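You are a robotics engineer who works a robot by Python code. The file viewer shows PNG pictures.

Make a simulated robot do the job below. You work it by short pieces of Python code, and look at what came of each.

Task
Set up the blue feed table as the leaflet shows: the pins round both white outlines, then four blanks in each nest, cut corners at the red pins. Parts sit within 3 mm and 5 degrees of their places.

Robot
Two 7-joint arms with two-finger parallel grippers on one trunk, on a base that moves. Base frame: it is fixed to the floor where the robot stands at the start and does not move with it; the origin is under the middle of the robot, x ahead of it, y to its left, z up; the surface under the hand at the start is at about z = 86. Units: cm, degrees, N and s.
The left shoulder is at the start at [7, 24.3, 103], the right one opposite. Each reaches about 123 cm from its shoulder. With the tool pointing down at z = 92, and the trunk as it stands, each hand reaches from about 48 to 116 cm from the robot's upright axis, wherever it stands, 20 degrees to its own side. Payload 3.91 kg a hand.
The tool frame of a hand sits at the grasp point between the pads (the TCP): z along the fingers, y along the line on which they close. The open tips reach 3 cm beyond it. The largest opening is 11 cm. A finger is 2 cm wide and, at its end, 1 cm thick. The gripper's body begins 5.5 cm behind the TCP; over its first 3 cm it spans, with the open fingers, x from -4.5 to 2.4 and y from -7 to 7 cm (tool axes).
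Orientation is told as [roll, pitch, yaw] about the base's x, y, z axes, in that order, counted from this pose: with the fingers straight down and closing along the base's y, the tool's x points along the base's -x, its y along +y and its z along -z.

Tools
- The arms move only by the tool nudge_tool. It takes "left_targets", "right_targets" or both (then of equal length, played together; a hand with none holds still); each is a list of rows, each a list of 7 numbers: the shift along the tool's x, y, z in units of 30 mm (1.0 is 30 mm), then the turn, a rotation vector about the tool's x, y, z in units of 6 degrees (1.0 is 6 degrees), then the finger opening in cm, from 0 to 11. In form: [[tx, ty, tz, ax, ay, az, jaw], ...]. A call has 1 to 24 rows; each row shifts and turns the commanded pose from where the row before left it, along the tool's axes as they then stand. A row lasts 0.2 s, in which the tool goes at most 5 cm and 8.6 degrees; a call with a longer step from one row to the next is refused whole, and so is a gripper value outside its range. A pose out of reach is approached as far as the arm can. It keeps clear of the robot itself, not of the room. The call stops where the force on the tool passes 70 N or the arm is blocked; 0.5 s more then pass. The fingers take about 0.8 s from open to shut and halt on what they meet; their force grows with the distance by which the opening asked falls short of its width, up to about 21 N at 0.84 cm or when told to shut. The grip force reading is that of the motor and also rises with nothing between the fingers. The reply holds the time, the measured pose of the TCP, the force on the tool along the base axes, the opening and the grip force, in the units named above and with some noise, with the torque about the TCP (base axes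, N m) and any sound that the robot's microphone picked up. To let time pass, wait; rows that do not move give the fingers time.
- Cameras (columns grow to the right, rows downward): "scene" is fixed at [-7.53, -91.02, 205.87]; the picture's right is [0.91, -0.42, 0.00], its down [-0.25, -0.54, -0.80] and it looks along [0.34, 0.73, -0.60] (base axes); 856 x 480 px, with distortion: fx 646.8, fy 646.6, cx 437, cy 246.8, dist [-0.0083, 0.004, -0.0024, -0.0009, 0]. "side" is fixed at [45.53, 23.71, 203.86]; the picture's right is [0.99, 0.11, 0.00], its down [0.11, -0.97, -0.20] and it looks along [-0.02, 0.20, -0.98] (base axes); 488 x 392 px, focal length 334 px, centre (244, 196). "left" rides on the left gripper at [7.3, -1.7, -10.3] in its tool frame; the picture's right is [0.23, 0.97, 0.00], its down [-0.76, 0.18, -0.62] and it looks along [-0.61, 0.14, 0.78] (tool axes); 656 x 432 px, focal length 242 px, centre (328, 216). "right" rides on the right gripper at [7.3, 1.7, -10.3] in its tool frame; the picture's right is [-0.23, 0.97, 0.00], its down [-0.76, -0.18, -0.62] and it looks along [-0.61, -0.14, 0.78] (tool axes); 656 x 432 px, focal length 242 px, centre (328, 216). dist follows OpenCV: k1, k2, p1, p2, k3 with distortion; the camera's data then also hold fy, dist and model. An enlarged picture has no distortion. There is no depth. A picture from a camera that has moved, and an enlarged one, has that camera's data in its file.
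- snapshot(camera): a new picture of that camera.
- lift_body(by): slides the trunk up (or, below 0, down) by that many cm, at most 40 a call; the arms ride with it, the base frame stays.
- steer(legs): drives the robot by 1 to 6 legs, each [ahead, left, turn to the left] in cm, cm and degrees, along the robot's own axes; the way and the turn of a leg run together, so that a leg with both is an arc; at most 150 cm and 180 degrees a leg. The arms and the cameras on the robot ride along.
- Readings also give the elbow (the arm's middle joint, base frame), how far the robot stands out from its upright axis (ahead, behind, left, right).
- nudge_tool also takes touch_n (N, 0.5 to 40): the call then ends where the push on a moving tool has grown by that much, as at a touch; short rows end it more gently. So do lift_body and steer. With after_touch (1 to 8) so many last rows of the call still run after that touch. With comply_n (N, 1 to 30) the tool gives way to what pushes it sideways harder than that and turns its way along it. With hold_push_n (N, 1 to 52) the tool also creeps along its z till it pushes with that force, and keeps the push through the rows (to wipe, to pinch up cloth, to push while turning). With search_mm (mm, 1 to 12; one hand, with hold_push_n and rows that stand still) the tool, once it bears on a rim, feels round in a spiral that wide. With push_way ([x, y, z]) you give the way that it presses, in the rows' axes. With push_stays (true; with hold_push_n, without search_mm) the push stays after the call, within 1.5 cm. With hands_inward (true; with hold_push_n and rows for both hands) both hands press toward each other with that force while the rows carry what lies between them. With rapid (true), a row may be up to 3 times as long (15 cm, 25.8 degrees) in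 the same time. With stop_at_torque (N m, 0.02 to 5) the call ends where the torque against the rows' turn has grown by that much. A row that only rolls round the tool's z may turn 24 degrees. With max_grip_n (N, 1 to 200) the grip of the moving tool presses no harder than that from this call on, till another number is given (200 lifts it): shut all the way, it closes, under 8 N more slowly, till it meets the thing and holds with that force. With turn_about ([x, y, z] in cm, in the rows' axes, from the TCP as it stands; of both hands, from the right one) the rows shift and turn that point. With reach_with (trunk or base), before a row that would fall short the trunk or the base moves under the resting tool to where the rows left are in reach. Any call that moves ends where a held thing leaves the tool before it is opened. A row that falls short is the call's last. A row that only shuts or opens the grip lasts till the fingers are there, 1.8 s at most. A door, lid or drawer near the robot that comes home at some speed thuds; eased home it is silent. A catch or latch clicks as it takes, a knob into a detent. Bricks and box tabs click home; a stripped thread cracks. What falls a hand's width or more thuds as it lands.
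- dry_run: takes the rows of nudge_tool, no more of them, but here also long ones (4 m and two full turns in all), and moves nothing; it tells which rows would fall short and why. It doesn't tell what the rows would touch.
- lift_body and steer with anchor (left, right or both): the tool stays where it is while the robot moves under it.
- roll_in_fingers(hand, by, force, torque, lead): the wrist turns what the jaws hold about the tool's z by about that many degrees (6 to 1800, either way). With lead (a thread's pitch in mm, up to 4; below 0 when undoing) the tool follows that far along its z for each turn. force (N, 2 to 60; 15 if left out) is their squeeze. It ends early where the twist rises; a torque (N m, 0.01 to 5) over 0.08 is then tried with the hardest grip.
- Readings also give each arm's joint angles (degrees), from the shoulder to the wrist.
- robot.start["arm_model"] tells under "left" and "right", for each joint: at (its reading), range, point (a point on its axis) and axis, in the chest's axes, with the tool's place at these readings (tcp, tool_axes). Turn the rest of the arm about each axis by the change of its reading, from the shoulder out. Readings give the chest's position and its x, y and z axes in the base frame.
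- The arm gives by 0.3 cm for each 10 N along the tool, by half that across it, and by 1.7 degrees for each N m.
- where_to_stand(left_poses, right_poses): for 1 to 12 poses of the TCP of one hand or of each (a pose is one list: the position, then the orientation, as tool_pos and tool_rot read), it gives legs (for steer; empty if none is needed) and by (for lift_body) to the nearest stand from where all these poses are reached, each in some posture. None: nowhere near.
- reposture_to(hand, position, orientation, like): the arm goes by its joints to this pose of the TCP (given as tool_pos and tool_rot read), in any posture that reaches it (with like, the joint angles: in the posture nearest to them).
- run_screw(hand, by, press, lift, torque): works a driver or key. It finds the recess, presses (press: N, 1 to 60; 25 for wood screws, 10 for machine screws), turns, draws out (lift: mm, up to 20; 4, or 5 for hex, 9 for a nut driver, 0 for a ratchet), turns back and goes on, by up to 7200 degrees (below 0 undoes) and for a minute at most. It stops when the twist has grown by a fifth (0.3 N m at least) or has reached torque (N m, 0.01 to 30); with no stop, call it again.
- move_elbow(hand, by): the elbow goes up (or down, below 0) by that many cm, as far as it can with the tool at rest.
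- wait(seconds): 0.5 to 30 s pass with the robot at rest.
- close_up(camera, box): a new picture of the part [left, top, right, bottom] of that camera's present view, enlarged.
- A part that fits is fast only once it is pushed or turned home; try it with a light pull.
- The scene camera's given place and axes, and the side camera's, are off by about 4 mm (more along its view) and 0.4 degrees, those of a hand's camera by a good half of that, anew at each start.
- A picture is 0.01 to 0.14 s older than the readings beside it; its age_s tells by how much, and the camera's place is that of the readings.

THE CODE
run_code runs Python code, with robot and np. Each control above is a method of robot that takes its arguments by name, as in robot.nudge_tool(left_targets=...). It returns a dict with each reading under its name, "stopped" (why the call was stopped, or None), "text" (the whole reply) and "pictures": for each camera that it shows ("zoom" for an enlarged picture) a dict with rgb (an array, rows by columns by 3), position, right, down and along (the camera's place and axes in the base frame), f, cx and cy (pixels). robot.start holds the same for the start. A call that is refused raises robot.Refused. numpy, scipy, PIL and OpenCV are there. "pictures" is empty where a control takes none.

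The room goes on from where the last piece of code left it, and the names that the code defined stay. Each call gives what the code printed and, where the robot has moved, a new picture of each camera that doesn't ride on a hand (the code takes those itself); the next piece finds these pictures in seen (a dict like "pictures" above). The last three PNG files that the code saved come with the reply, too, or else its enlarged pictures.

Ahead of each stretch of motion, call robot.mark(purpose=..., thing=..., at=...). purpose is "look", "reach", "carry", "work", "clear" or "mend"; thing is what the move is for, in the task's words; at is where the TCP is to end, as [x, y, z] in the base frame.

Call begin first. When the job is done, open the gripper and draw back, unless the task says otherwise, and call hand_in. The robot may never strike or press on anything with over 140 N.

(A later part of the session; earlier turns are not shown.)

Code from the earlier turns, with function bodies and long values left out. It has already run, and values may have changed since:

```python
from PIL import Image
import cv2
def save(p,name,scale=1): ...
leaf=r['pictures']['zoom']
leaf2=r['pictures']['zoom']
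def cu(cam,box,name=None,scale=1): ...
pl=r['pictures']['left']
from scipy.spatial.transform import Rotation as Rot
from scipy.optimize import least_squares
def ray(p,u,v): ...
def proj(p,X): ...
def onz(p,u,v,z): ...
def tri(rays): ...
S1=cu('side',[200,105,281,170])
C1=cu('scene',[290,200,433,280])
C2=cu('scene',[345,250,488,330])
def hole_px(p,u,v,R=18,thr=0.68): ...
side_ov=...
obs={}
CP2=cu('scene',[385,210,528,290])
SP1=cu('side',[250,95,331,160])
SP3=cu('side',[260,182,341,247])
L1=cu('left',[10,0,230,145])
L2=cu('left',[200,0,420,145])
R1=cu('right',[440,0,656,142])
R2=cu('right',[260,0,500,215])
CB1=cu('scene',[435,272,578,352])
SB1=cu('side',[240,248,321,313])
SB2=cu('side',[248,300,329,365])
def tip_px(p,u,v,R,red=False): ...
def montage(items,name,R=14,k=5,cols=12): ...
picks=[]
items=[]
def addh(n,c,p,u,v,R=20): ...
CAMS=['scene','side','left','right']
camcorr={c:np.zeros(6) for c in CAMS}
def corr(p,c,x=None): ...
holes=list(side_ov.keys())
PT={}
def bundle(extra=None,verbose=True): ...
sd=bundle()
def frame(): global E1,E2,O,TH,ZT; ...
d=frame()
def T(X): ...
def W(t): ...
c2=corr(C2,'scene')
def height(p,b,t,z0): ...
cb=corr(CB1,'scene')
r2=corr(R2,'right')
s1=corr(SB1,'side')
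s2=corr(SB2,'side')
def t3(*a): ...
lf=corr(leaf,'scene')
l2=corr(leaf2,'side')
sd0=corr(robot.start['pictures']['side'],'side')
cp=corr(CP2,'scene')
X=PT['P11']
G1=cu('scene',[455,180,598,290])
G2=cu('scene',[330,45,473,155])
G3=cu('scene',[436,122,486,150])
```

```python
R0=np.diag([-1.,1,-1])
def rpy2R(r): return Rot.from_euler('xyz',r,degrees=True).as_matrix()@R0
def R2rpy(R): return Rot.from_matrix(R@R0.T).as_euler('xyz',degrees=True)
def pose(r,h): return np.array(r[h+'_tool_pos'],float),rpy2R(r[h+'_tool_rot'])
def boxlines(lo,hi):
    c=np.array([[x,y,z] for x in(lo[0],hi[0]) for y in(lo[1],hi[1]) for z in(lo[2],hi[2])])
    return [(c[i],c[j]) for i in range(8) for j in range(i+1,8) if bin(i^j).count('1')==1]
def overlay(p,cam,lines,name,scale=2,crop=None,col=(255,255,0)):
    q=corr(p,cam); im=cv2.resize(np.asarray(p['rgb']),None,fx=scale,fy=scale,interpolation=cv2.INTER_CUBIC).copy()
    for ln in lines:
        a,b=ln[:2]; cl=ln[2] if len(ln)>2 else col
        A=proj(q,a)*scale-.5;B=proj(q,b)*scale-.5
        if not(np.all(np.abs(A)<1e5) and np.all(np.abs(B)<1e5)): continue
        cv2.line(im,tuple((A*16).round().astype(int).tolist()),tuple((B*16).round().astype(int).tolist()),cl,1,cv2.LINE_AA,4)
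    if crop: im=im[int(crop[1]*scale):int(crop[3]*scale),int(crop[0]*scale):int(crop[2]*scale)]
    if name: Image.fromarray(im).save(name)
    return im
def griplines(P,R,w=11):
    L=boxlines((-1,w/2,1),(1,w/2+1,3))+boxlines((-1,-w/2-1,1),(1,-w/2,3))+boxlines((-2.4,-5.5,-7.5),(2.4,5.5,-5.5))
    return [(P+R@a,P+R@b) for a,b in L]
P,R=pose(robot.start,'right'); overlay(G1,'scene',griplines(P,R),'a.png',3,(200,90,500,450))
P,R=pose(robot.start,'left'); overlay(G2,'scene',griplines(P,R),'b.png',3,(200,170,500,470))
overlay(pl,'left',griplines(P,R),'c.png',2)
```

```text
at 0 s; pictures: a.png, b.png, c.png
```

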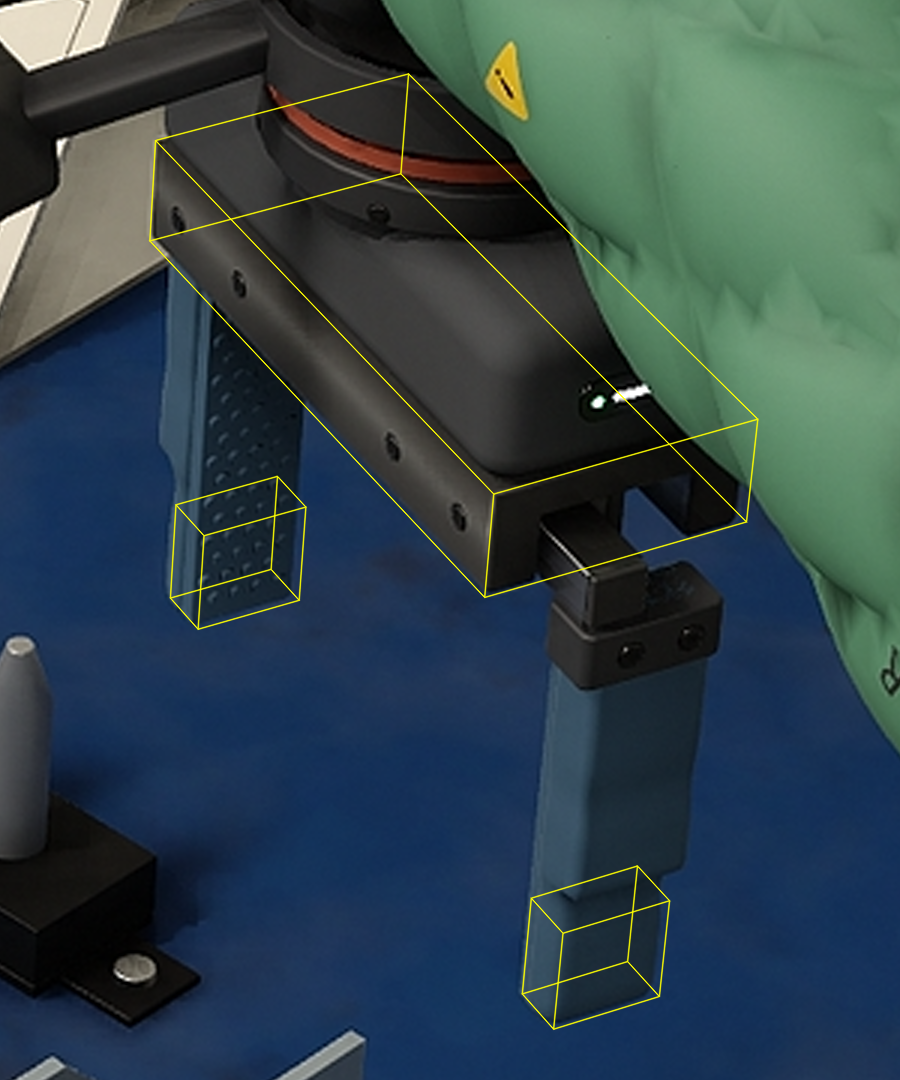

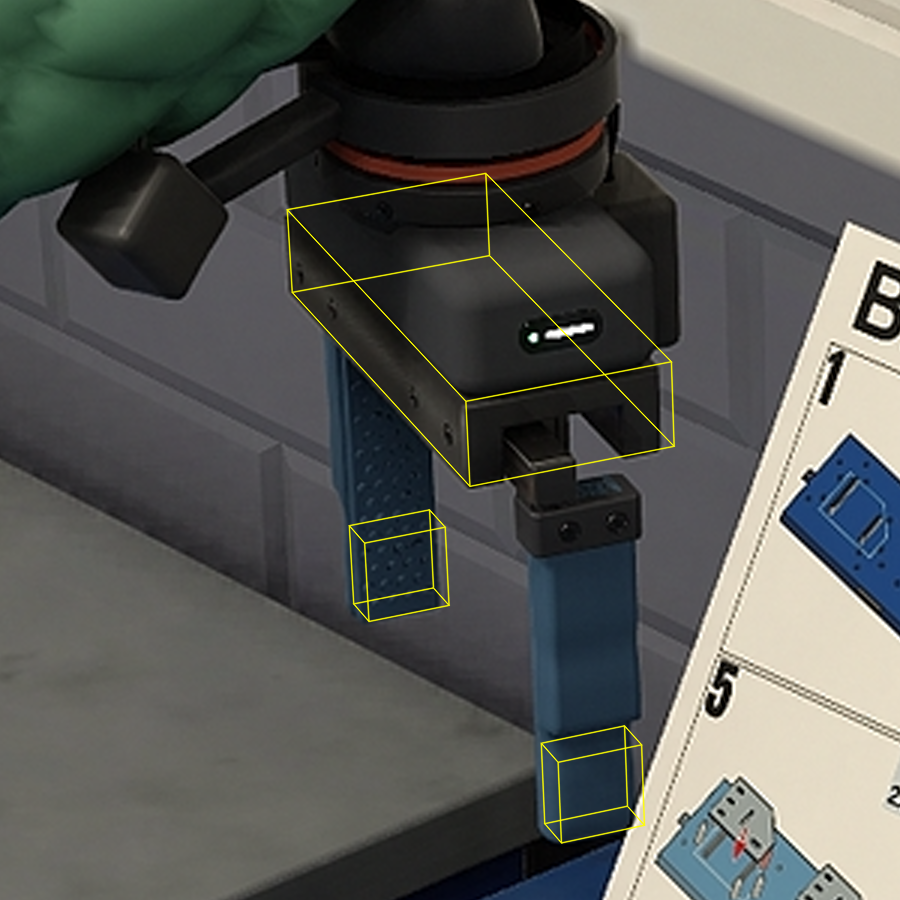

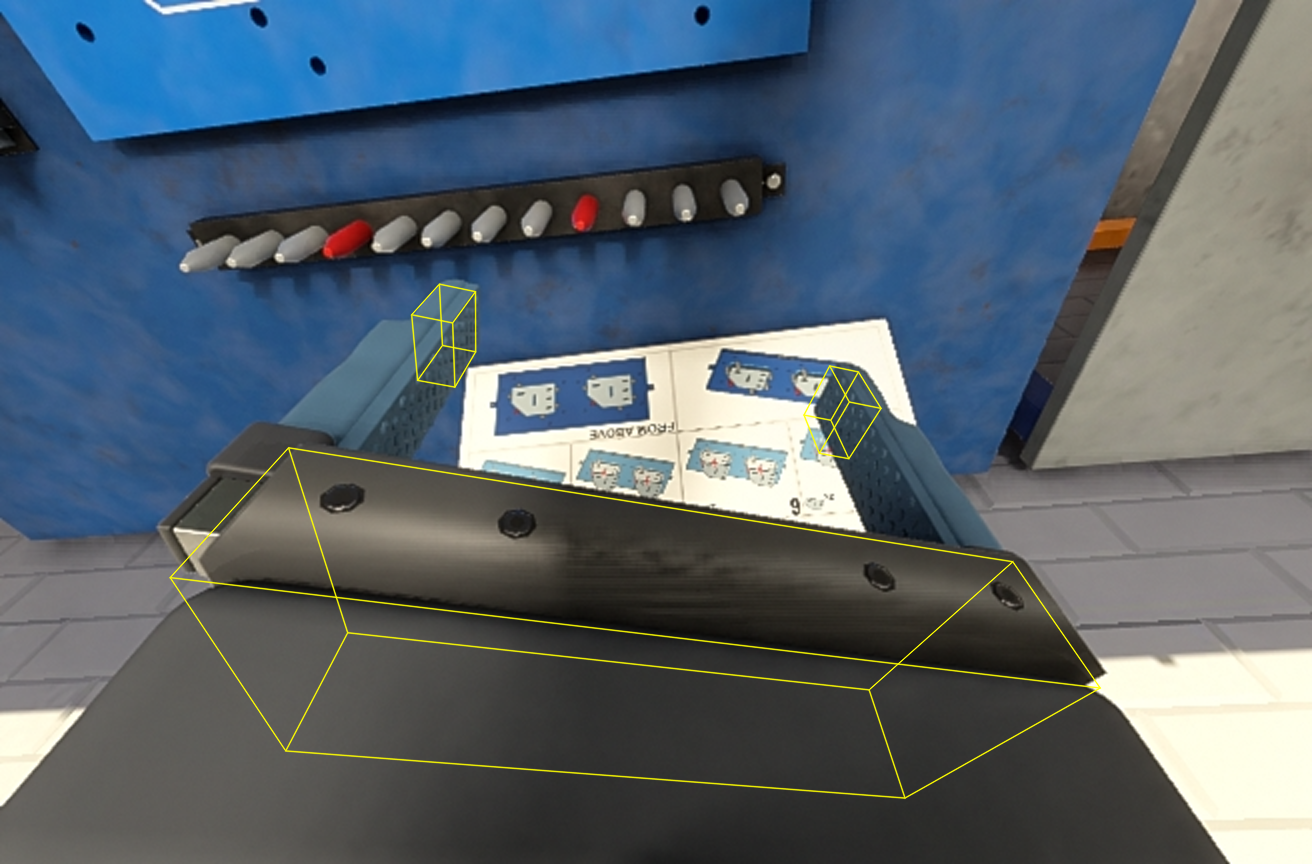

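```python
AM=robot.start['arm_model']
def rotm(a,t):
    K=np.array([[0,-a[2],a[1]],[a[2],0,-a[0]],[-a[1],a[0],0]]); return np.eye(3)+np.sin(t)*K+(1-np.cos(t))*K@K
ARM={h:dict(q0=np.array(AM[h]['at']),pt=np.array(AM[h]['point']),ax=np.array([a/np.linalg.norm(a) for a in np.array(AM[h]['axis'])]),tcp=np.array(AM[h]['tcp']),R=Rot.from_matrix(np.array(AM[h]['tool_axes']).T).as_matrix(),rng=np.array(AM[h]['range'])) for h in('left','right')}
def fk(h,q,ch=None):
    A=ARM[h]; Rm=np.eye(3); t=np.zeros(3)
    if ch is not None: t=np.array(ch[0],float); Rm=np.array(ch[1],float)
    pts=[];axs=[]
    for i in range(7):
        pts.append(Rm@A['pt'][i]+t); axs.append(Rm@A['ax'][i])
        Ri=rotm(A['ax'][i],np.radians(q[i]-A['q0'][i]))
        t=t+Rm@(A['pt'][i]-Ri@A['pt'][i]); Rm=Rm@Ri
    return Rm@A['tcp']+t,Rm@A['R'],np.array(pts),np.array(axs)
def chest(r): return (np.array(r['chest position']),np.array(r['chest axes']).T)
ch0=chest(robot.start)
for h in('left','right'):
    P,R,pts,axs=fk(h,ARM[h]['q0'],ch0); print(P.round(2),R2rpy(R).round(2),pts[3].round(1),pts[5].round(1),np.linalg.norm(pts[3]-pts[1]).round(1),np.linalg.norm(pts[5]-pts[3]).round(1))
def ik(h,P,R,q,ch,it=60,center=0.0):
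    q=np.array(q,float); rng=ARM[h]['rng']; mid=rng.mean(1); half=(rng[:,1]-rng[:,0])/2
    for k in range(it):
        p,r,pts,axs=fk(h,q,ch)
        e=np.concatenate([P-p,30*Rot.from_matrix(R@r.T).as_rotvec()])
        J=np.vstack([np.cross(axs,p-pts).T,30*axs.T])
        Jp=J.T@np.linalg.inv(J@J.T+0.5*np.eye(6))
        dq=np.degrees(Jp@e)
        if center and k<it-8:
            s=(q-mid)/half; g=-np.sign(s)*np.abs(s)**5*center
            dq+=(np.eye(7)-np.linalg.pinv(J)@J)@g
        m=np.abs(dq).max()
        if m>15: dq*=15/m
        q=np.clip(q+dq,rng[:,0],rng[:,1])
        if not center and np.linalg.norm(e)<0.01: break
    p,r,pts,axs=fk(h,q,ch)
    err=np.linalg.norm(np.concatenate([P-p,30*Rot.from_matrix(R@r.T).as_rotvec()]))
    return q,err,np.minimum(q-rng[:,0],rng[:,1]-q).min(),pts
UP=np.array([0,0,1.])
NV={'L':26.455,'R':0.0}
def blank_R(alpha): # columns l,w,n  (far edge raised by alpha)
    a=np.radians(alpha); w=E1*np.cos(a)+UP*np.sin(a); l=-E2; return np.array([l,w,np.cross(l,w)]).T
def grasp_in_blank(beta,side):
    # tool z in blank coords (l,w,n): comes from far side, swung beta toward the cut end; side=+1: tool y = n
    b=np.radians(beta); z=-np.array([np.sin(b),np.cos(b),0]); y=np.array([0,0,side*1.]); return np.array([np.cross(y,z),y,z]).T
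def rack_R(typ): l=E1 if typ=='F' else -E1; return np.array([l,UP,np.cross(l,UP)]).T
rs=np.random.RandomState(0)
def sols(h,P,R,ch,n=12):
    out=[]
    for i in range(n):
        rng=ARM[h]['rng']; q=ARM[h]['q0'] if i==0 else rs.uniform(rng[:,0]*.8,rng[:,1]*.8)
        q,e,m,pts=ik(h,P,R,q,ch,it=70,center=15)
        if e<0.1 and not any(np.abs(q-o[0]).max()<15 for o in out): out.append((q,m,pts))
    return sorted(out,key=lambda o:-o[1])
import time; t0=time.time()
for dz in (0,25,45):
  ch=(ch0[0]+[0,0,dz],ch0[1])
  for nest in 'LR':
    for side in(1,-1):
        Rb=blank_R(17); R=Rb@grasp_in_blank(0,side); P=W([-5.4,NV[nest]-8.3,89.4])+Rb[:,1]*11.7
        for q,m,pts in sols('left',P,R,ch,8)[:2]: print(dz,nest,side,q.round(0),round(m),'elbow',T(pts[3]).round(0))
print(time.time()-t0)
```

```text
[ 52.36  72.88 120.27] [ 0.21 -0.36 -0.  ] [  5.4  75.2 121.7] [ 52.2  72.8 139.3] 54.2 50.1
[ 53.23   3.76 122.13] [ 0.18 -0.36 -0.04] [ 56.3 -40.8 118.3] [ 53.1   3.7 141.1] 54.2 50.1
0 L 1 [  71.   -3.   76.  101. -150. -109.  -11.] 6 elbow [  7. -28.  86.]
0 L 1 [ -25.  132.  -22.  101.  146. -114.   97.] 1 elbow [-11.  21. 134.]
0 L -1 [ 95.  -4. 100. 101.  16.  99.  14.] 16 elbow [ 10. -29. 107.]
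0 L -1 [ 135.   20.  140.  101.  163.  -99. -115.] 1 elbow [  0.  -4. 137.]
0 R 1 [ 125.  -13.  139.  110.   12.  104. -126.] 8 elbow [ -2. -36. 131.]
0 R 1 [ -39.  129.   13.  110.  162. -108.  129.] 2 elbow [ -5.  20. 128.]
0 R -1 [120. -18. 132. 110.  14. 105.  47.] 5 elbow [ -2. -40. 127.]
0 R -1 [ -41.  124.   19.  110.  160. -110.  -46.] 4 elbow [ -5.  23. 124.]
25 L 1 [  94.    8.  129.   92.   16.   88. -139.] 18 elbow [ 12. -19. 130.]
25 L 1 [  68.   -4.   99.   92. -138. -104.   14.] 11 elbow [  6. -28. 107.]
25 L -1 [ 82.   0. 114.  92.  30.  95.  27.] 20 elbow [ 10. -25. 119.]
25 R 1 [  78.   67. -109.  101.  137. -110.  142.] 5 elbow [ -3.  26. 122.]
25 R 1 [  76.   67. -105.  101.  -44.  110.  -37.] 5 elbow [ -4.  27. 121.]
25 R -1 [ 96. -16. 133. 101.  31.  97.  47.] 7 elbow [  4. -40. 131.]
25 R -1 [  82.   66. -114.  101.  -42.  108.  140.] 7 elbow [ -3.  26. 123.]
45 L 1 [  71.    7.  126.   74.   36.   93. -140.] 21 elbow [  8. -19. 129.]
45 L 1 [  58.    1.  106.   74. -126. -104.   29.] 11 elbow [  3. -22. 119.]
45 L -1 [ 65.   3. 116.  74.  45.  98.  34.] 17 elbow [  6. -21. 124.]
45 L -1 [  63.    2.  114.   74. -133. -100. -148.] 15 elbow [  5. -21. 122.]
45 R 1 [  61.   56. -106.   84.  -52.  104.  -51.] 11 elbow [ -1.  20. 131.]
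45 R 1 [  59.   57. -102.   84.  127. -105.  130.] 10 elbow [ -2.  20. 131.]
45 R -1 [  65.   56. -111.   84.  -50.  102.  128.] 13 elbow [  0.  19. 133.]
45 R -1 [  56.   57.  -98.   84.  125. -106.  -48.] 9 elbow [ -2.  21. 129.]
3.136329412460327
at 0 s; pictures: none, as the robot has not moved
```

```python
def chest_at(u,v,hd,dz):
    b=W([u,v,0]); Rz=Rot.from_euler('z',TH+hd,degrees=True).as_matrix()
    return (b+Rz@np.array([0.69,0.47,103.04+dz]),Rz@ch0[1])
print(T(np.zeros(3)))
BL={0:('F',-29.68),1:('N',-33.27),2:('N',-36.89),3:('F',-40.5),4:('N',-44.1),5:('F',-47.68),6:('F',-51.3),7:('N',-54.9)}
# blank coords: origin at wide-end/front corner mid-thickness; l 0..15, w 0..11
def rack_pose(i):
    typ,v=BL[i]; return W([-3.5 if typ=='F' else 11.5,v,86.24]),rack_R(typ)
def nest_pose(nest,alpha,z):
    return W([-5.5,NV[nest]-0.94,z]),blank_R(alpha)
def grasp(beta,side,ov=2.3):
    G=grasp_in_blank(beta,side); com=np.array([7.0,5.2,0]); d=-G[:,2]
    edge=com+d*(11-5.2)/d[1]; return edge+d*(3-ov),G
def interp(A,B,n):
    rv=Rot.from_matrix(B[1]@A[1].T).as_rotvec()
    return [(A[0]+(B[0]-A[0])*s,Rot.from_rotvec(rv*s).as_matrix()@A[1]) for s in np.linspace(0,1,n+1)[1:]]
def comp(A,B): return (A[0]+A[1]@B[0],A[1]@B[1])
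def follow(h,q,path,ch):
    mm=99;ee=0
    for P,R in path:
        q,e,m,pts=ik(h,P,R,q,ch,it=14,center=15); mm=min(mm,m); ee=max(ee,e)
    return q,ee,mm,pts
def evalcfg(h,ch,beta,verbose=False):
    worst=99
    for i,nest in((0,'L'),(1,'L'),(6,'R'),(7,'R')):
        side=1 if BL[i][0]=='N' else -1
        g=grasp(beta,side); A=comp(rack_pose(i),g); B=comp(nest_pose(nest,16,89.4),g)
        q,e,m,pts=ik(h,A[0],A[1],ARM[h]['q0'],ch,it=60,center=15)
        A2=(A[0]+UP*14,A[1]); B2=(B[0]+UP*10,B[1])
        q2,e2,m2,pts=follow(h,q,[A2]+interp(A2,B2,8)+[B],ch)
        w=min(m,m2)-10*max(e,e2)*(max(e,e2)>0.2); worst=min(worst,w)
        if verbose: print(i,nest,q.round(0),q2.round(0),round(m),round(m2),round(e2,2),T(pts[3]).round(0))
    return worst
t0=time.time(); res=[]
for beta in(0,20):
  for v in(-32,-15,0,15):
    for hd in(-18.8,10,35):
      for dz in(15,40):
        res.append((round(evalcfg('right',chest_at(-56,v,hd,dz),beta),1),beta,v,hd,dz))
for r_ in sorted(res)[::-1][:15]: print(r_)
print(time.time()-t0)
```

```text
[-55.97446353 -32.37470777   0.        ]
(np.float64(0.4), 20, -15, 10, 15)
(np.float64(-6.2), 0, -15, 35, 15)
(np.float64(-14.3), 0, -32, 35, 15)
(np.float64(-26.2), 0, -15, 10, 15)
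(np.float64(-28.9), 20, -32, 10, 15)
(np.float64(-51.8), 20, 0, 10, 15)
(np.float64(-56.6), 20, 0, -18.8, 15)
(np.float64(-65.5), 0, 0, 10, 15)
(np.float64(-81.2), 20, 15, 10, 15)
(np.float64(-91.9), 20, -32, 35, 15)
(np.float64(-92.8), 20, -15, -18.8, 15)
(np.float64(-93.6), 20, -32, 35, 40)
(np.float64(-99.4), 20, -15, 35, 15)
(np.float64(-106.1), 20, 15, 35, 15)
(np.float64(-108.4), 20, -15, 10, 40)
17.41865611076355
at 0 s; pictures: none, as the robot has not moved
```

```python
evalcfg('right',chest_at(-56,-15,10,15),20,True)
for (v,hd,dz) in((-32.4,-18.8,20),(-15,10,15),(-15,10,35),(-32,30,20)):
  ch=chest_at(-56,v,hd,dz); print('---',v,hd,dz)
  for nest in 'LR':
    for side in(1,-1):
        B=comp(nest_pose(nest,16,89.4),grasp(20,side))
        for q,m,pts in sols('right',B[0],B[1],ch,8)[:2]: print(nest,side,q.round(0),round(m),'elbow',T(pts[3]).round(0))
  for i in (0,1,7):
    for side in(1,-1):
        B=comp(rack_pose(i),grasp(20,side))
        for q,m,pts in sols('right',B[0],B[1],ch,8)[:2]: print('rack',i,side,q.round(0),round(m),'elbow',T(pts[3]).round(0))
```

```text
0 L [  94.   59.  -97.  121.  -71.   92. -108.] [ 79.  13. -96.  79. -23.  80. -14.] 23 15 0.0 [  8. -37. 107.]
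1 L [  87.   69.  -90.  142. -113.   87.  -96.] [  52.    6.  -55.   79.  -58.   99. -172.] 2 0 0.0 [ -1. -33.  86.]
6 R [  84.   80.  -86.  119.  -76.  102. -129.] [ 80.  39. -98.  98. -25.  86. -18.] 13 2 0.0 [  3. -61. 110.]
7 R [  53.   98.  -59.  138. -108.   70. -125.] [  41.   28.  -43.   98.  -51.  108. -169.] 6 3 0.0 [ -7. -54.  83.]
--- -32.4 -18.8 20
R 1 [  61.  -15.  -80.   61.  132. -105.   -9.] 8 elbow [ -9. -56.  99.]
R 1 [  82.  -17. -112.   61.  -14.   93.  152.] 6 elbow [ -4. -55. 115.]
R -1 [ 72. -15. -96.  61. -31.  97. -18.] 8 elbow [ -6. -57. 107.]
R -1 [ 69. -14. -91.  61. 144. -99. 165.] 7 elbow [ -6. -57. 104.]
rack 0 1 [  95.    4. -103.   96.  -67.   84.   69.] 27 elbow [ -6. -75. 127.]
rack 0 1 [  89.    5.  -97.   96.  107.  -90. -109.] 25 elbow [ -6. -76. 122.]
rack 0 -1 [  93.    4. -101.   96.  -69.   85. -110.] 27 elbow [ -6. -75. 125.]
rack 0 -1 [ 90.   5. -98.  96. 108. -88.  71.] 27 elbow [ -6. -76. 123.]
rack 1 1 [  98.   11. -105.  120. -111.   75.  -85.] 24 elbow [ -9. -81. 129.]
rack 1 1 [ 90.  13. -99. 120.  66. -82.  91.] 24 elbow [ -9. -83. 123.]
rack 1 -1 [  96.   11. -104.  120. -112.   77.   94.] 24 elbow [ -9. -82. 128.]
rack 1 -1 [  93.   12. -101.  120.   67.  -79.  -87.] 24 elbow [ -9. -82. 125.]
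rack 7 1 [  92.   37. -101.  127. -115.   75. -105.] 17 elbow [ -24. -100.  124.]
rack 7 1 [ 84.  38. -93. 127.  63. -81.  72.] 17 elbow [ -25. -101.  119.]
rack 7 -1 [  89.   37.  -98.  127. -115.   77.   74.] 17 elbow [ -24. -100.  122.]
rack 7 -1 [  88.   38.  -97.  127.   65.  -78. -106.] 17 elbow [ -24. -101.  121.]
--- -15 10 15
L 1 [  94.    9. -119.   79.   -0.   77.  150.] 22 elbow [  9. -33. 120.]
L 1 [ 56.   9. -62.  79. 128. -95.   5.] 20 elbow [  1. -35.  90.]
L -1 [ 73.  13. -88.  79. -30.  83.  -9.] 32 elbow [  7. -38. 103.]
L -1 [ 106.   -2. -142.   79. -156.  -80.  132.] 5 elbow [  6. -24. 130.]
R 1 [  95.   35. -119.   98.  -12.   81.  149.] 23 elbow [  5. -58. 120.]
R 1 [ 54.  36. -62.  98. 138. -98.   0.] 17 elbow [ -3. -60.  92.]
R -1 [ 73.  40. -89.  98. -29.  88. -13.] 27 elbow [  2. -62. 105.]
R -1 [  39.   25.  -38.   98.  126. -112. -167.] 3 elbow [ -8. -52.  81.]
rack 0 1 [ 95.  59. -99. 121. -71.  91.  71.] 23 elbow [ -7. -76. 120.]
rack 0 1 [  91.   59.  -94.  121.  108.  -93. -108.] 22 elbow [ -7. -76. 119.]
rack 0 -1 [  94.   59.  -97.  121.  -71.   92. -108.] 23 elbow [ -7. -76. 120.]
rack 0 -1 [-51. 134.  38. 121. 124. -68.  60.] 13 elbow [ -7. -69. 140.]
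rack 1 1 [  87.   69.  -91.  142. -113.   86.  -96.] 2 elbow [-14. -82. 117.]
rack 1 1 [ 82.  69. -84. 142.  67. -88.  83.] 2 elbow [-14. -82. 115.]
rack 1 -1 [ 88.  69. -91. 142.  67. -86. -96.] 2 elbow [-14. -82. 117.]
rack 7 1 [  50.   99.  -56.  138. -107.   70. -124.] 6 elbow [-38. -91. 123.]
rack 7 1 [ 62.  98. -67. 138.  72. -72.  55.] 6 elbow [-38. -91. 121.]
rack 7 -1 [  14.  109.  -27.  138. -106.   57.   60.] 6 elbow [-36. -89. 134.]
rack 7 -1 [ -30.   76.   33.  138.   68.  -88. -131.] 6 elbow [-39. -90. 107.]
--- -15 10 35
L 1 [  74.    6. -113.   64.  -16.   80.  147.] 25 elbow [  6. -31. 122.]
L 1 [  88.   -5. -144.   64. -163.  -80.  -52.] 1 elbow [  7. -21. 133.]
L -1 [ 62.   8. -90.  64. -38.  86. -21.] 29 elbow [  3. -34. 113.]
L -1 [ 59.   8. -85.  64. 137. -88. 162.] 10 elbow [  1. -34. 110.]
R 1 [  75.   32. -113.   85.  -25.   82.  144.] 28 elbow [  5. -55. 124.]
R 1 [ 48.  33. -72.  85. 130. -97. -17.] 18 elbow [ -5. -57. 107.]
R -1 [ 62.  34. -93.  85. -38.  89. -26.] 26 elbow [  0. -58. 116.]
rack 0 1 [ 72.  56. -94. 115. -88.  84.  68.] 29 elbow [ -7. -74. 128.]
rack 0 1 [  68.   56.  -89.  115.   90.  -87. -112.] 28 elbow [ -7. -75. 126.]
rack 0 -1 [  73.   56.  -95.  115.  -88.   84. -112.] 29 elbow [ -6. -74. 128.]
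rack 0 -1 [ 69.  56. -90. 115.  91. -86.  68.] 29 elbow [ -7. -75. 126.]
rack 1 1 [ 58.  66. -86. 135.  42. -79.  84.] 9 elbow [-16. -81. 125.]
rack 1 1 [  60.   66.  -89.  135. -137.   78.  -95.] 9 elbow [-15. -81. 126.]
rack 1 -1 [ 67.  66. -96. 135.  43. -76. -93.] 9 elbow [-14. -81. 128.]
rack 1 -1 [  57.   66.  -86.  135. -138.   79.   84.] 9 elbow [-16. -81. 125.]
rack 7 1 [  38.   91.  -69.  132. -131.   57. -115.] 12 elbow [-33. -90. 137.]
rack 7 1 [  10.   91.  -41.  132. -131.   57. -115.] 12 elbow [-33. -90. 137.]
rack 7 -1 [  42.   91.  -73.  132. -131.   57.   65.] 12 elbow [-33. -90. 137.]
rack 7 -1 [  17.   91.  -49.  132. -131.   57.   65.] 12 elbow [-33. -90. 137.]
--- -32 30 20
L 1 [ 52.  14. -52.  72. 121. -90.   4.] 25 elbow [  5. -37.  92.]
L 1 [  88.   17. -117.   72.    0.   71.  151.] 21 elbow [ 14. -34. 120.]
L -1 [ 68.  20. -82.  72. -34.  77.  -9.] 38 elbow [ 12. -39. 104.]
L -1 [ 68.  20. -81.  72. 146. -77. 172.] 0 elbow [ 12. -39. 104.]
R 1 [  89.   45. -117.   99.  -12.   70.  150.] 22 elbow [ 15. -60. 121.]
R 1 [  31.   31.  -31.   99.  -60.  101. -169.] 3 elbow [ -2. -58.  84.]
R -1 [ 63.  48. -80.  99. -33.  77. -11.] 38 elbow [ 11. -65. 106.]
rack 0 1 [ 77.  67. -84. 125. 102. -89. -92.] 19 elbow [  7. -79. 118.]
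rack 0 1 [ -50.  127.   31.  125.  120.  -59. -104.] 16 elbow [  8. -72. 143.]
rack 0 -1 [ 81.  67. -89. 125. -77.  87. -93.] 19 elbow [  7. -79. 119.]
rack 0 -1 [ 79.  67. -86. 125. 103. -88.  87.] 19 elbow [  7. -79. 119.]
at 0 s; pictures: none, as the robot has not moved
```

```python
def evalcfg(h,ch,beta,verbose=False,side=-1):
    worst=99
    for i,nest in((0,'L'),(1,'R'),(6,'R'),(7,'L')):
        g=grasp(beta,side); A=comp(rack_pose(i),g); B=comp(nest_pose(nest,16,89.4),g)
        q,e,m,pts=ik(h,B[0],B[1],[70,20,-90,80,-30,85,-15],ch,it=40,center=15)
        A2=(A[0]+UP*14,A[1]); B2=(B[0]+UP*10,B[1])
        q2,e2,m2,pts2=follow(h,q,[B2]+interp(B2,A2,6)+[A],ch)
        w=min(m,m2)-10*max(e,e2)*(max(e,e2)>0.2); worst=min(worst,w)
        if verbose: print(i,nest,q.round(0),q2.round(0),round(m),round(m2),round(e2,2),T(pts[3]).round(0),T(pts2[3]).round(0))
    return worst
t0=time.time(); res=[]
for beta in(0,10):
 for u in(-56,-63):
  for v in(-32,-20,-8):
    for hd in(0,15,30):
      for dz in(20,35):
        res.append((round(float(evalcfg('right',chest_at(u,v,hd,dz),beta)),1),beta,u,v,hd,dz))
for r_ in sorted(res)[::-1][:20]: print(r_)
print(time.time()-t0)
```

```text
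(11.6, 10, -63, -20, 15, 35)
(11.6, 0, -63, -20, 30, 35)
(11.4, 10, -56, -8, 0, 35)
(10.5, 0, -56, -20, 15, 35)
(9.8, 10, -56, -20, 0, 20)
(9.3, 0, -56, -8, 15, 35)
(8.9, 10, -63, -8, 15, 35)
(8.9, 0, -56, -20, 15, 20)
(8.2, 10, -63, -8, 30, 35)
(7.8, 10, -63, -32, 30, 35)
(7.7, 10, -63, -20, 30, 35)
(7.6, 10, -63, -32, 30, 20)
(7.5, 0, -63, -8, 30, 35)
(7.4, 0, -63, -8, 15, 35)
(7.4, 0, -63, -32, 30, 20)
(7.1, 0, -56, -8, 0, 35)
(7.0, 10, -63, -20, 15, 20)
(6.3, 10, -63, -8, 0, 35)
(6.1, 10, -56, -20, 15, 35)
(6.0, 10, -63, -32, 15, 20)
20.26631760597229
at 0 s; pictures: none, as the robot has not moved
```

```python
for b,u,v,hd,dz in((10,-63,-20,15,35),(0,-56,-20,15,35),(10,-58,-18,8,28),(0,-58,-18,12,28),(10,-58,-22,12,28)):
    print(b,u,v,hd,dz); evalcfg('right',chest_at(u,v,hd,dz),b,True)
ps=[]
for i,nest in((0,'L'),(1,'R'),(6,'R'),(7,'L')):
    g=grasp(0,-1); A=comp(rack_pose(i),g); B=comp(nest_pose(nest,16,89.4),g)
    ps+=[list(A[0])+list(R2rpy(A[1])),list(B[0])+list(R2rpy(B[1]))]
ps=[[round(float(x),2) for x in p] for p in ps]
print(robot.where_to_stand(right_poses=ps)['text'])
print(robot.where_to_stand(left_poses=ps)['text'])
```

```text
10 -63 -20 15 35
0 L [ 66.  -2. -95.  38. -35. 103. -29.] [  79.   57. -101.  114.  -94.   77. -107.] 12 14 0.0 [ -4. -23. 116.] [ -8. -75. 131.]
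1 R [ 68.  28. -99.  71. -35.  98. -31.] [  74.   63.  -98.  125. -119.   74.   82.] 17 15 0.0 [ -0. -51. 119.] [-12. -80. 130.]
6 R [ 68.  28. -99.  71. -35.  98. -31.] [  74.   77.  -97.  115.  -95.   77. -127.] 17 13 0.0 [ -0. -51. 119.] [-22. -88. 133.]
7 L [ 66.  -2. -95.  38. -35. 103. -29.] [  68.   85.  -94.  123. -115.   64.   60.] 12 15 0.0 [ -4. -23. 116.] [-29. -91. 135.]
0 -56 -20 15 35
0 L [ 67.  -3. -99.  46. -35. 104. -27.] [  78.   60. -103.  128. -110.   75.  -93.] 11 11 0.0 [  3. -23. 117.] [ -3. -77. 131.]
1 R [  69.   27. -102.   79.  -38.   98.  -29.] [  74.   64.  -99.  128. -110.   76.   82.] 17 11 0.0 [  7. -50. 119.] [ -6. -80. 130.]
6 R [  69.   27. -102.   79.  -38.   98.  -29.] [  71.   84.  -98.  128. -109.   71. -117.] 17 11 0.0 [  7. -50. 119.] [-21. -91. 135.]
7 L [ 67.  -3. -99.  46. -35. 104. -27.] [  69.   87.  -95.  126. -107.   69.   57.] 11 13 0.0 [  3. -23. 117.] [-23. -92. 135.]
10 -58 -18 8 28
0 L [ 70.  -2. -95.  54. -33.  98. -22.] [  86.   52. -103.  120.  -90.   80. -105.] 17 16 0.0 [  1. -28. 112.] [ -7. -76. 128.]
1 R [ 72.  26. -99.  81. -34.  96. -24.] [  83.   59. -101.  130. -114.   78.   83.] 19 11 0.0 [  2. -54. 115.] [-11. -81. 127.]
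6 R [ 72.  26. -99.  81. -34.  96. -24.] [  83.   74.  -99.  120.  -92.   83. -126.] 19 12 0.0 [  2. -54. 115.] [-23. -89. 128.]
7 L [ 70.  -2. -95.  54. -33.  98. -22.] [  78.   83.  -96.  129. -111.   71.   57.] 17 13 0.0 [  1. -28. 112.] [-31. -92. 129.]
0 -58 -18 12 28
0 L [  72.   -2. -100.   50.  -32.  105.  -24.] [  86.   59. -104.  128. -102.   78.  -98.] 10 11 0.0 [  3. -24. 114.] [ -7. -77. 128.]
1 R [  75.   26. -104.   81.  -33.  101.  -27.] [  84.   63. -101.  127. -102.   79.   77.] 14 13 0.0 [  5. -50. 117.] [-10. -80. 128.]
6 R [  75.   26. -104.   81.  -33.  101.  -27.] [  81.   83.  -98.  127. -102.   77. -122.] 14 10 0.0 [  5. -50. 117.] [-25. -90. 129.]
7 L [  72.   -2. -100.   50.  -32.  105.  -24.] [  79.   86.  -96.  125. -101.   77.   53.] 10 11 0.0 [  3. -24. 114.] [-28. -91. 129.]
10 -58 -22 12 28
0 L [ 69.  -1. -94.  51. -33.  97. -21.] [  86.   53. -102.  121.  -90.   80. -101.] 18 17 0.0 [  2. -29. 112.] [ -3. -77. 128.]
1 R [ 70.  27. -97.  81. -34.  94. -23.] [  83.   60. -101.  131. -115.   79.   88.] 21 10 0.0 [  4. -55. 114.] [ -7. -82. 127.]
6 R [ 70.  27. -97.  81. -34.  94. -23.] [  82.   76.  -98.  123.  -92.   83. -122.] 21 13 0.0 [  4. -55. 114.] [-20. -91. 128.]
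7 L [ 69.  -1. -94.  51. -33.  97. -21.] [  77.   85.  -96.  132. -113.   72.   62.] 18 10 0.0 [  2. -29. 112.] [-27. -95. 129.]
legs: [[7.5, 30.0, 0.0]]
by: 0.0
legs: []
by: 0.0
at 0 s; pictures: scene, side
```

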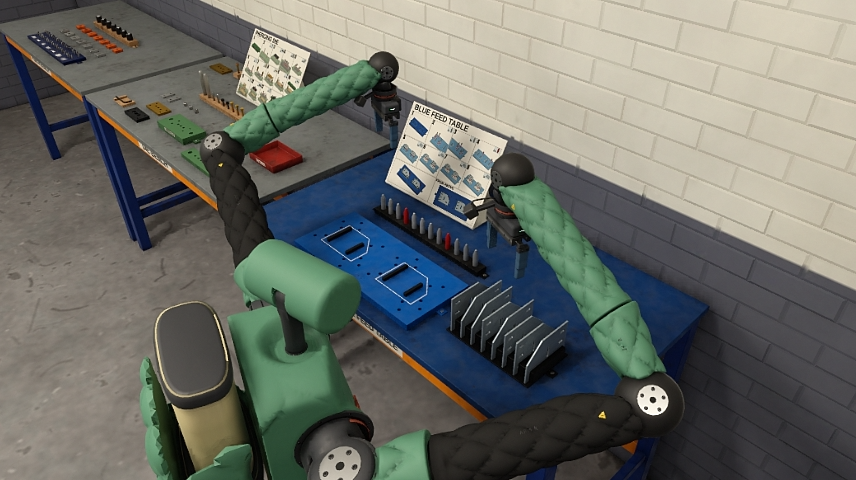

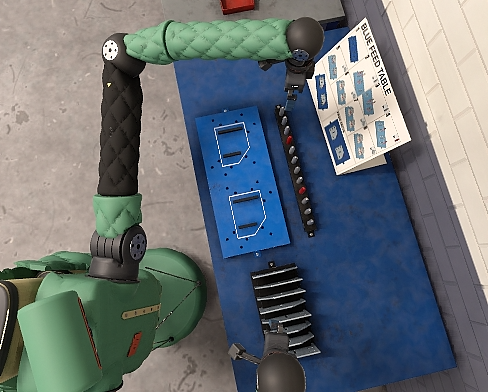

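```python
Rpin=np.array([E2,E1,-UP]).T; print(np.linalg.det(Rpin),R2rpy(Rpin))
for cfg in((-58,-18,8,28),(-57,-17,6,25)):
    ch=chest_at(*cfg); q=np.array([80,40,-95,100,-80,85,-10.])
    for n in ('P0','P5','P11','La','Le','Rd','Re'):
        for z in (92.4,99):
            q,e,m,pts=ik('right',np.array([*PT[n][:2],z]),Rpin,q,ch,it=40,center=15); print(n,z,q.round(0),round(e,2),round(m),T(pts[3]).round(0))
    evalcfg('right',ch,12,True)
print(W([-57,-17,0]))
```

```text
1.0 [  0.           0.         -71.20395381]
P0 92.4 [ 79. -12. -97.  51. -95.  80. -19.] 0.0 11 [  1. -19. 121.]
P0 99 [ 84. -11. -97.  54. -91.  82. -17.] 0.0 12 [  2. -20. 125.]
P5 92.4 [  82.   11. -100.   79.  -96.   77.  -13.] 0.0 34 [  6. -40. 123.]
P5 99 [  87.   11. -100.   81.  -91.   79.  -12.] 0.0 34 [  6. -40. 128.]
P11 92.4 [ 81.  34. -99.  97. -99.  77. -17.] 0.0 38 [  2. -61. 123.]
P11 99 [ 86.  34. -99.  99. -95.  80. -17.] 0.0 35 [  2. -62. 127.]
La 92.4 [  80.   -9. -101.   82.  -98.   79.   10.] 0.0 14 [  2. -22. 122.]
La 99 [  87.   -8. -101.   85.  -92.   80.   11.] 0.0 15 [  3. -22. 127.]
Le 92.4 [  83.    5. -105.  103. -101.   77.   18.] 0.0 28 [  5. -34. 123.]
Le 99 [  89.    5. -103.  105.  -95.   77.   19.] 0.0 28 [  6. -34. 129.]
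Rd 92.4 [  79.   39. -102.  125. -108.   79.    7.] 0.0 19 [ -0. -66. 122.]
Rd 99 [  85.   39. -101.  127. -102.   81.    7.] 0.0 17 [  0. -66. 127.]
Re 92.4 [  79.   35. -103.  127. -109.   80.   13.] 0.0 17 [  1. -62. 121.]
Re 99 [  86.   35. -103.  129. -102.   81.   14.] 0.0 15 [  2. -62. 127.]
0 L [ 69.  -1. -94.  55. -33.  96. -21.] [  86.   52. -102.  119.  -88.   81. -106.] 19 16 0.0 [  2. -30. 112.] [ -6. -76. 128.]
1 R [ 71.  27. -98.  82. -34.  95. -24.] [  83.   60. -101.  131. -117.   78.   84.] 20 10 0.0 [  2. -55. 114.] [-12. -81. 127.]
6 R [ 71.  27. -98.  82. -34.  95. -24.] [  83.   74.  -99.  119.  -90.   84. -127.] 20 12 0.0 [  2. -55. 114.] [-22. -89. 128.]
7 L [ 69.  -1. -94.  55. -33.  96. -21.] [  77.   84.  -95.  130. -113.   70.   58.] 19 12 0.0 [  2. -30. 112.] [-31. -93. 129.]
P0 92.4 [ 81. -12. -97.  54. -94.  81. -17.] 0.0 11 [  2. -20. 120.]
P0 99 [ 87. -11. -98.  57. -89.  82. -16.] 0.0 12 [  3. -21. 125.]
P5 92.4 [  84.   10. -100.   81.  -94.   78.  -12.] 0.0 33 [  6. -40. 122.]
P5 99 [  89.   10. -100.   83.  -89.   80.  -11.] 0.0 33 [  7. -41. 127.]
P11 92.4 [ 83.  33. -99.  98. -97.  78. -17.] 0.0 37 [  2. -62. 122.]
P11 99 [ 89.  33. -99. 100. -93.  80. -17.] 0.0 35 [  2. -62. 126.]
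La 92.4 [  83.  -10. -101.   84.  -96.   79.   11.] 0.0 13 [  3. -22. 121.]
La 99 [  89.  -10. -100.   86.  -90.   80.   12.] 0.0 13 [  4. -22. 127.]
Le 92.4 [  86.    3. -104.  105.  -98.   77.   19.] 0.0 26 [  6. -34. 123.]
Le 99 [  92.    3. -103.  107.  -92.   77.   19.] 0.0 26 [  6. -34. 129.]
Rd 92.4 [  82.   38. -103.  127. -106.   80.    7.] 0.0 17 [ -0. -66. 121.]
Rd 99 [  89.   38. -101.  129.  -99.   81.    7.] 0.0 15 [  0. -66. 126.]
Re 92.4 [  82.   33. -104.  129. -107.   80.   14.] 0.0 15 [  2. -62. 121.]
Re 99 [  89.   34. -103.  131.  -99.   81.   14.] 0.0 13 [  2. -62. 127.]
0 L [ 71.  -1. -94.  59. -32.  95. -18.] [  89.   51. -103.  120.  -86.   82. -106.] 20 16 0.0 [  3. -31. 110.] [ -7. -76. 127.]
1 R [ 73.  26. -98.  85. -33.  95. -22.] [  87.   59. -102.  133. -113.   79.   83.] 20 10 0.0 [  2. -56. 113.] [-12. -81. 126.]
6 R [ 73.  26. -98.  85. -33.  95. -22.] [  87.   73. -100.  120.  -88.   86. -127.] 20 11 0.0 [  2. -56. 113.] [-23. -89. 126.]
7 L [ 71.  -1. -94.  59. -32.  95. -18.] [  81.   84.  -96.  131. -111.   73.   56.] 20 12 0.0 [  3. -31. 110.] [-33. -92. 126.]
[-5.92458266 14.22436938  0.        ]
at 0 s; pictures: none, as the robot has not moved
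```

```python
last=robot.start; LOG=[]
def upd(r):
    global last
    if 'right_tool_pos' in r: last=r; LOG.append({k:v for k,v in r.items() if k!='pictures'})
    return r
def show(r=None,h='right'):
    r=r or last; P,R=pose(r,h)
    F=np.array(r[h+'_wrist_force'])
    print(f"t={r['clock']} stop={r['stopped']} T={T(P).round(2)} rot={r[h+'_tool_rot']} F(uvz)={np.array([F@E1,F@E2,F[2]]).round(1)} M={r[h+'_moment']} w={r[h+'_grip_width']} gf={r[h+'_finger_force']} q={r[h+'_joint angles']} elb={T(np.array(r[h+'_elbow'])).round(0)}")
def mark(p,thing,at): robot.mark(purpose=p,thing=thing,at=[round(float(x),1) for x in at])
mark('reach','grey pin for the left outline',[41,41,121.5])
r=upd(robot.lift_body(by=25,anchor='right')); print(r['text'])
```

```text
clock: 4.2
left_tool_pos: [53.35, 73.55, 144.41]
left_tool_rot: [-0.1, 0.1, 0.1]
left_wrist_force: [0.3, 0.1, 0.5]
left_moment: [-0.01, 0.01, -0.01]
left_grip_width: 11.0
left_finger_force: 0.0
left_joint angles: [16.4, 109.3, 5.1, 95.4, 111.5, -108.9, 7.1]
left_elbow: [5.45, 75.15, 146.53]
right_tool_pos: [54.13, 4.2, 121.45]
right_tool_rot: [-0.1, 0.1, 0.0]
right_wrist_force: [-0.2, -0.6, -0.1]
right_moment: [0.0, 0.0, -0.02]
right_grip_width: 10.99
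right_finger_force: 0.0
right_joint angles: [88.9, 25.7, -72.9, 123.9, -81.7, 104.2, -80.9]
right_elbow: [57.46, -44.36, 128.11]
trunk travel left (down, up): [-72.5, 21.5]
robot x, y, heading: [-0.04, -0.02, 0.0]
stands out: [65.8, 27.0, 84.2, 52.4]
chest position: [0.91, 0.47, 127.84]
chest axes: [[1.0, 0.0, -0.0071], [0.0, 1.0, -0.0042], [0.0071, 0.0042, 1.0]]
at 4 s; pictures: scene, side
```

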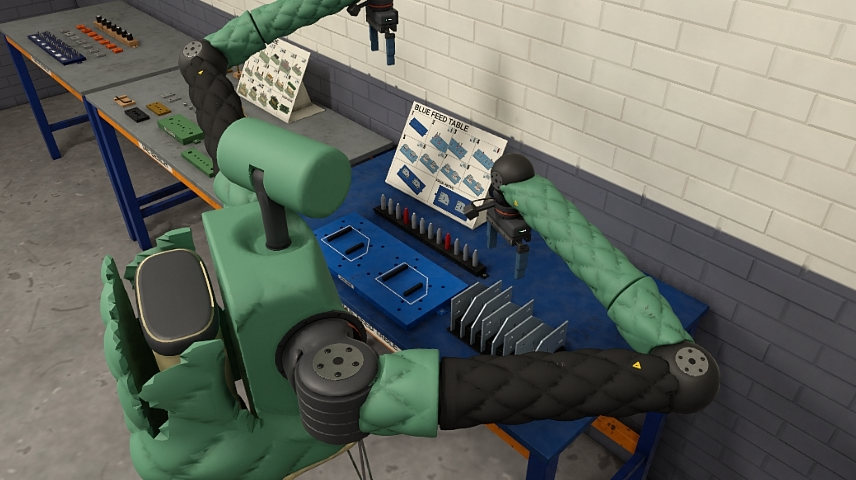

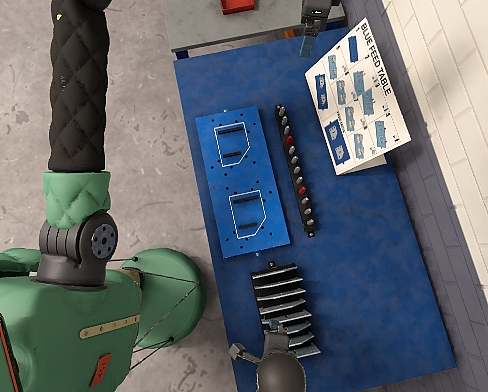

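```python
r=upd(robot.steer(legs=[[-4.5,14.7,24.8]])); print(r['text']); show()
print(T(np.array([*r['robot x, y, heading'][:2],0])))
pr=robot.snapshot(camera='right')['pictures']['right']; save(pr,'a.png',2)
```

```text
clock: 6.4
left_tool_pos: [10.07, 102.51, 144.37]
left_tool_rot: [-0.4, 0.0, 24.7]
left_wrist_force: [0.0, 0.1, 0.5]
left_moment: [-0.01, -0.01, 0.02]
left_grip_width: 11.0
left_finger_force: 0.1
left_joint angles: [16.5, 109.2, 5.0, 95.4, 111.5, -109.0, 7.1]
left_elbow: [-34.26, 83.62, 146.74]
right_tool_pos: [39.89, 39.97, 121.47]
right_tool_rot: [-0.3, 0.0, 24.8]
right_wrist_force: [0.8, -0.8, -0.1]
right_moment: [0.0, -0.02, 0.02]
right_grip_width: 10.99
right_finger_force: 0.1
right_joint angles: [89.0, 25.5, -72.9, 123.9, -81.6, 104.3, -80.7]
right_elbow: [63.16, -2.91, 128.32]
trunk travel left (down, up): [-72.4, 21.6]
robot x, y, heading: [-7.87, 13.38, 24.9]
stands out: [65.8, 27.0, 84.5, 52.0]
chest position: [-7.09, 14.3, 127.69]
chest axes: [[0.9085, 0.4179, -0.0068], [-0.418, 0.9084, -0.0058], [0.0038, 0.0081, 1.0]]
t=6.4 stop=None T=[ -5.33  -7.39 121.47] rot=[-0.3, 0.0, 24.8] F(uvz)=[ 0.5 -1.  -0.1] M=[0.0, -0.02, 0.02] w=10.99 gf=0.1 q=[89.0, 25.5, -72.9, 123.9, -81.6, 104.3, -80.7] elb=[  3. -55. 128.]
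[-59.11372727 -17.17252624   0.        ]
at 6 s; pictures: scene, side, a.png
```

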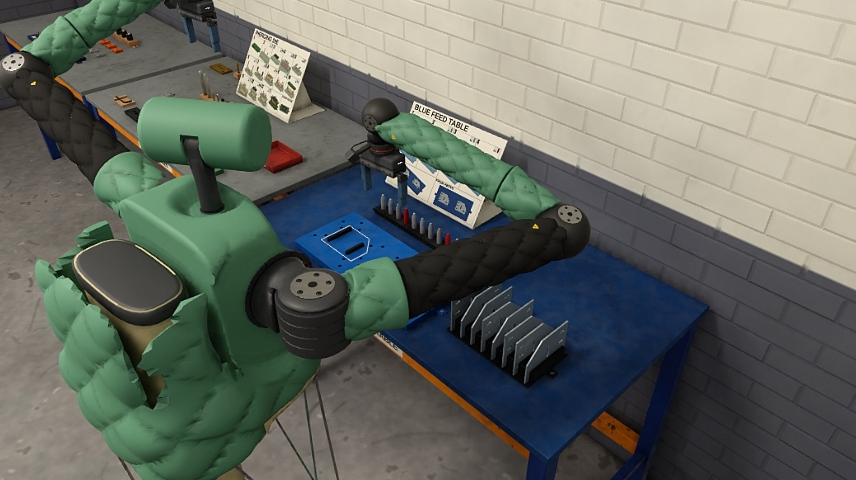

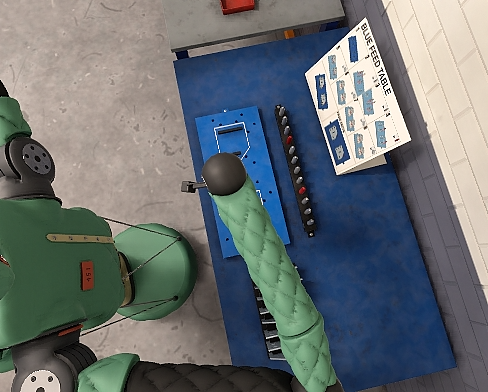

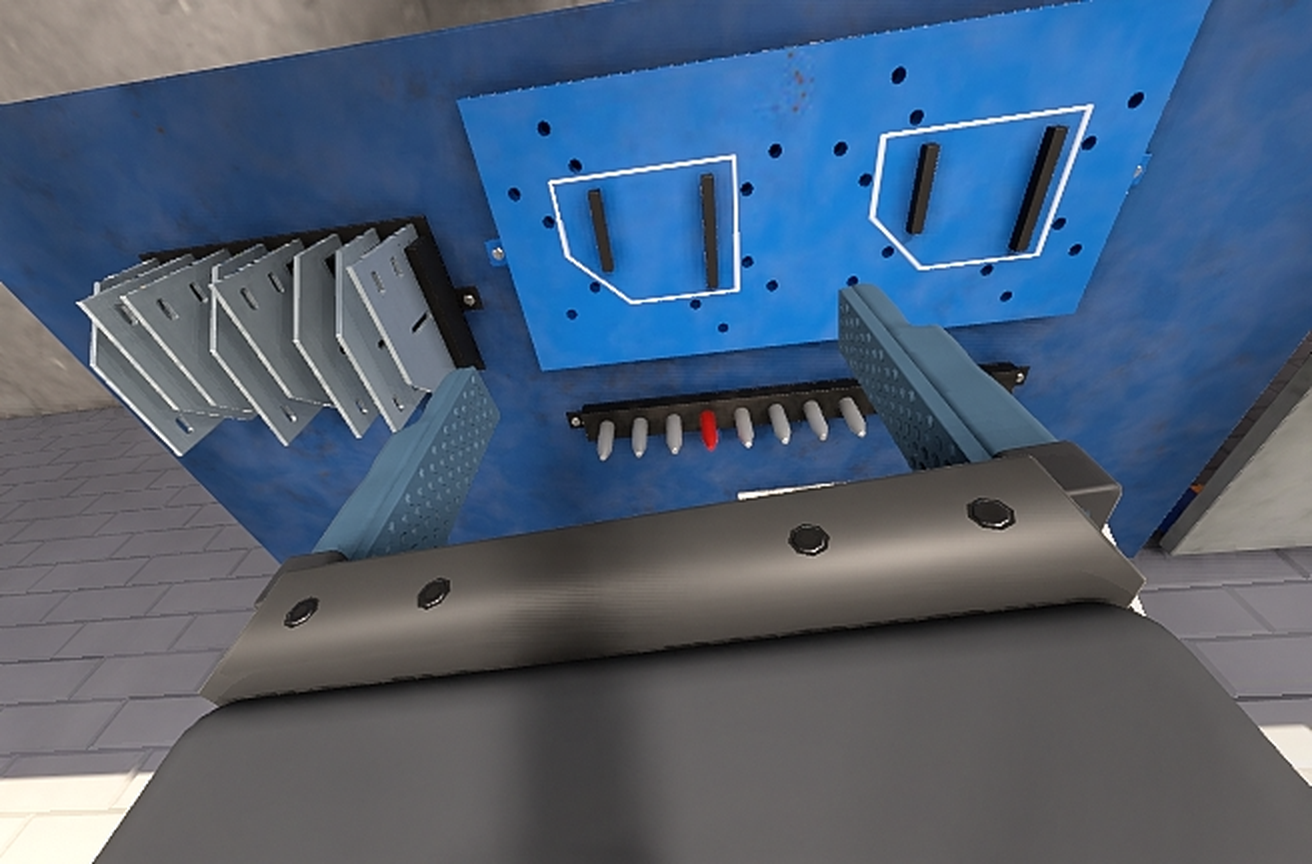

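```python
def tiles(cam,pts,zoom=3,margin=14):
    base=robot.snapshot(camera=cam)['pictures'][cam]; q=corr(base,cam)
    H,Wd=base['rgb'].shape[:2]; w,h=Wd/zoom,H/zoom
    uv={n:proj(q,X) for n,X in pts.items() if (X-q['position'])@q['along']>2}
    uv={n:v for n,v in uv.items() if margin<v[0]<Wd-margin and margin<v[1]<H-margin}
    out={}
    while uv:
        n0=min(uv,key=lambda n:uv[n][0]); best=None
        for dy in np.linspace(margin,h-margin,7):
            l=np.clip(uv[n0][0]-margin-1,0,Wd-w); t=np.clip(uv[n0][1]-dy,0,H-h)
            ins=[n for n,v in uv.items() if l+margin-1.5<=v[0]<=l+w-margin+1.5 and t+margin-1.5<=v[1]<=t+h-margin+1.5]
            if best is None or len(ins)>len(best[0]): best=(ins,l,t)
        ins,l,t=best; p=cu(cam,[int(l),int(t),int(l+w),int(t+h)])
        for n in set(ins+[n0]): out[n]=p; uv.pop(n)
    return base,out
def observe(cam='right',hs=None,ps=(),zoom=3,name='a.png'):
    hs=holes if hs is None else hs
    base,tl=tiles(cam,{n:PT[n] for n in list(hs)+list(ps)},zoom)
    found=[]
    for n,p in tl.items():
        q=corr(p,cam); u,v=proj(q,PT[n]); d=(PT[n]-q['position'])@q['along']
        if n in holes:
            dia=1.05*p['f']/d; h=hole_px(p,u,v,R=int(dia*0.85+6))
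            if h is None: continue
            ring=np.array([proj(q,PT[n]+0.525*np.array([np.cos(a),np.sin(a),0])) for a in np.linspace(0,2*np.pi,36,endpoint=False)])
            ev=np.sqrt(np.linalg.eigvalsh(np.cov(ring.T,bias=True))*2)*2
            if abs(h[2]/ev[1]-1)>0.1 or abs(h[3]/ev[0]-1)>0.1: continue
            off=ring.mean(0)-[u,v]
            found.append((n,p,h[0]-off[0],h[1]-off[1],u,v,dia))
        else:
            dia=0.65*p['f']/d; uu,vv=tip_px(p,u,v,dia/2); found.append((n,p,uu,vv,u,v,dia))
    if found and name: montage([(f[0],f[1],f[2],f[3]) for f in found],name,R=22,k=3,cols=10)
    for f in found: print(f[0],np.round([f[2]-f[4],f[3]-f[5]],1),end=' ')
    print()
    return found
def accept(found,cam='right',skip=()):
    for n,p,u,v,*_ in found:
        if n not in skip: obs[n].append((cam,p,u,v))
fd=observe(ps=[f'P{i}' for i in(4,5,6,7,9,10,11)])
```

```text
Ld2 [-4.9 -2.6] Rr2 [-3.5 -2.7] Re2 [-4.2 -3.3] Ld [-4.9 -2.5] Ra [-4.5 -2.6] Rb2 [-4.2 -2.4] Rd [-3.9 -3.1] Rr [-3.8 -2.8] Rc2 [-3.9 -2.4] Re [-4.2 -3.2] Ra2 [-4.7 -2.6] Rd2 [-3.9 -3.2] Lr [-4.6 -2.3] Rc [-3.9 -2.5] Rb [-4.2 -2.5] P7 [-2.9 -3. ] P6 [-3.2 -2.9] P4 [-3.4 -2.8] P10 [-2.3 -3.3] P9 [-2.5 -3.3] P11 [-2.1 -3.3] P5 [-3.3 -2.9] Lc [-4.6 -2.1] La [-5.5 -2.2] La2 [-5.7 -2.3] Lb [-5.  -2.1] Lb2 [-5. -2.] Lc2 [-4.4 -2.1] Le [-5.3 -2.6] Le2 [-5.5 -2.8]
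at 6 s; pictures: a.png
```

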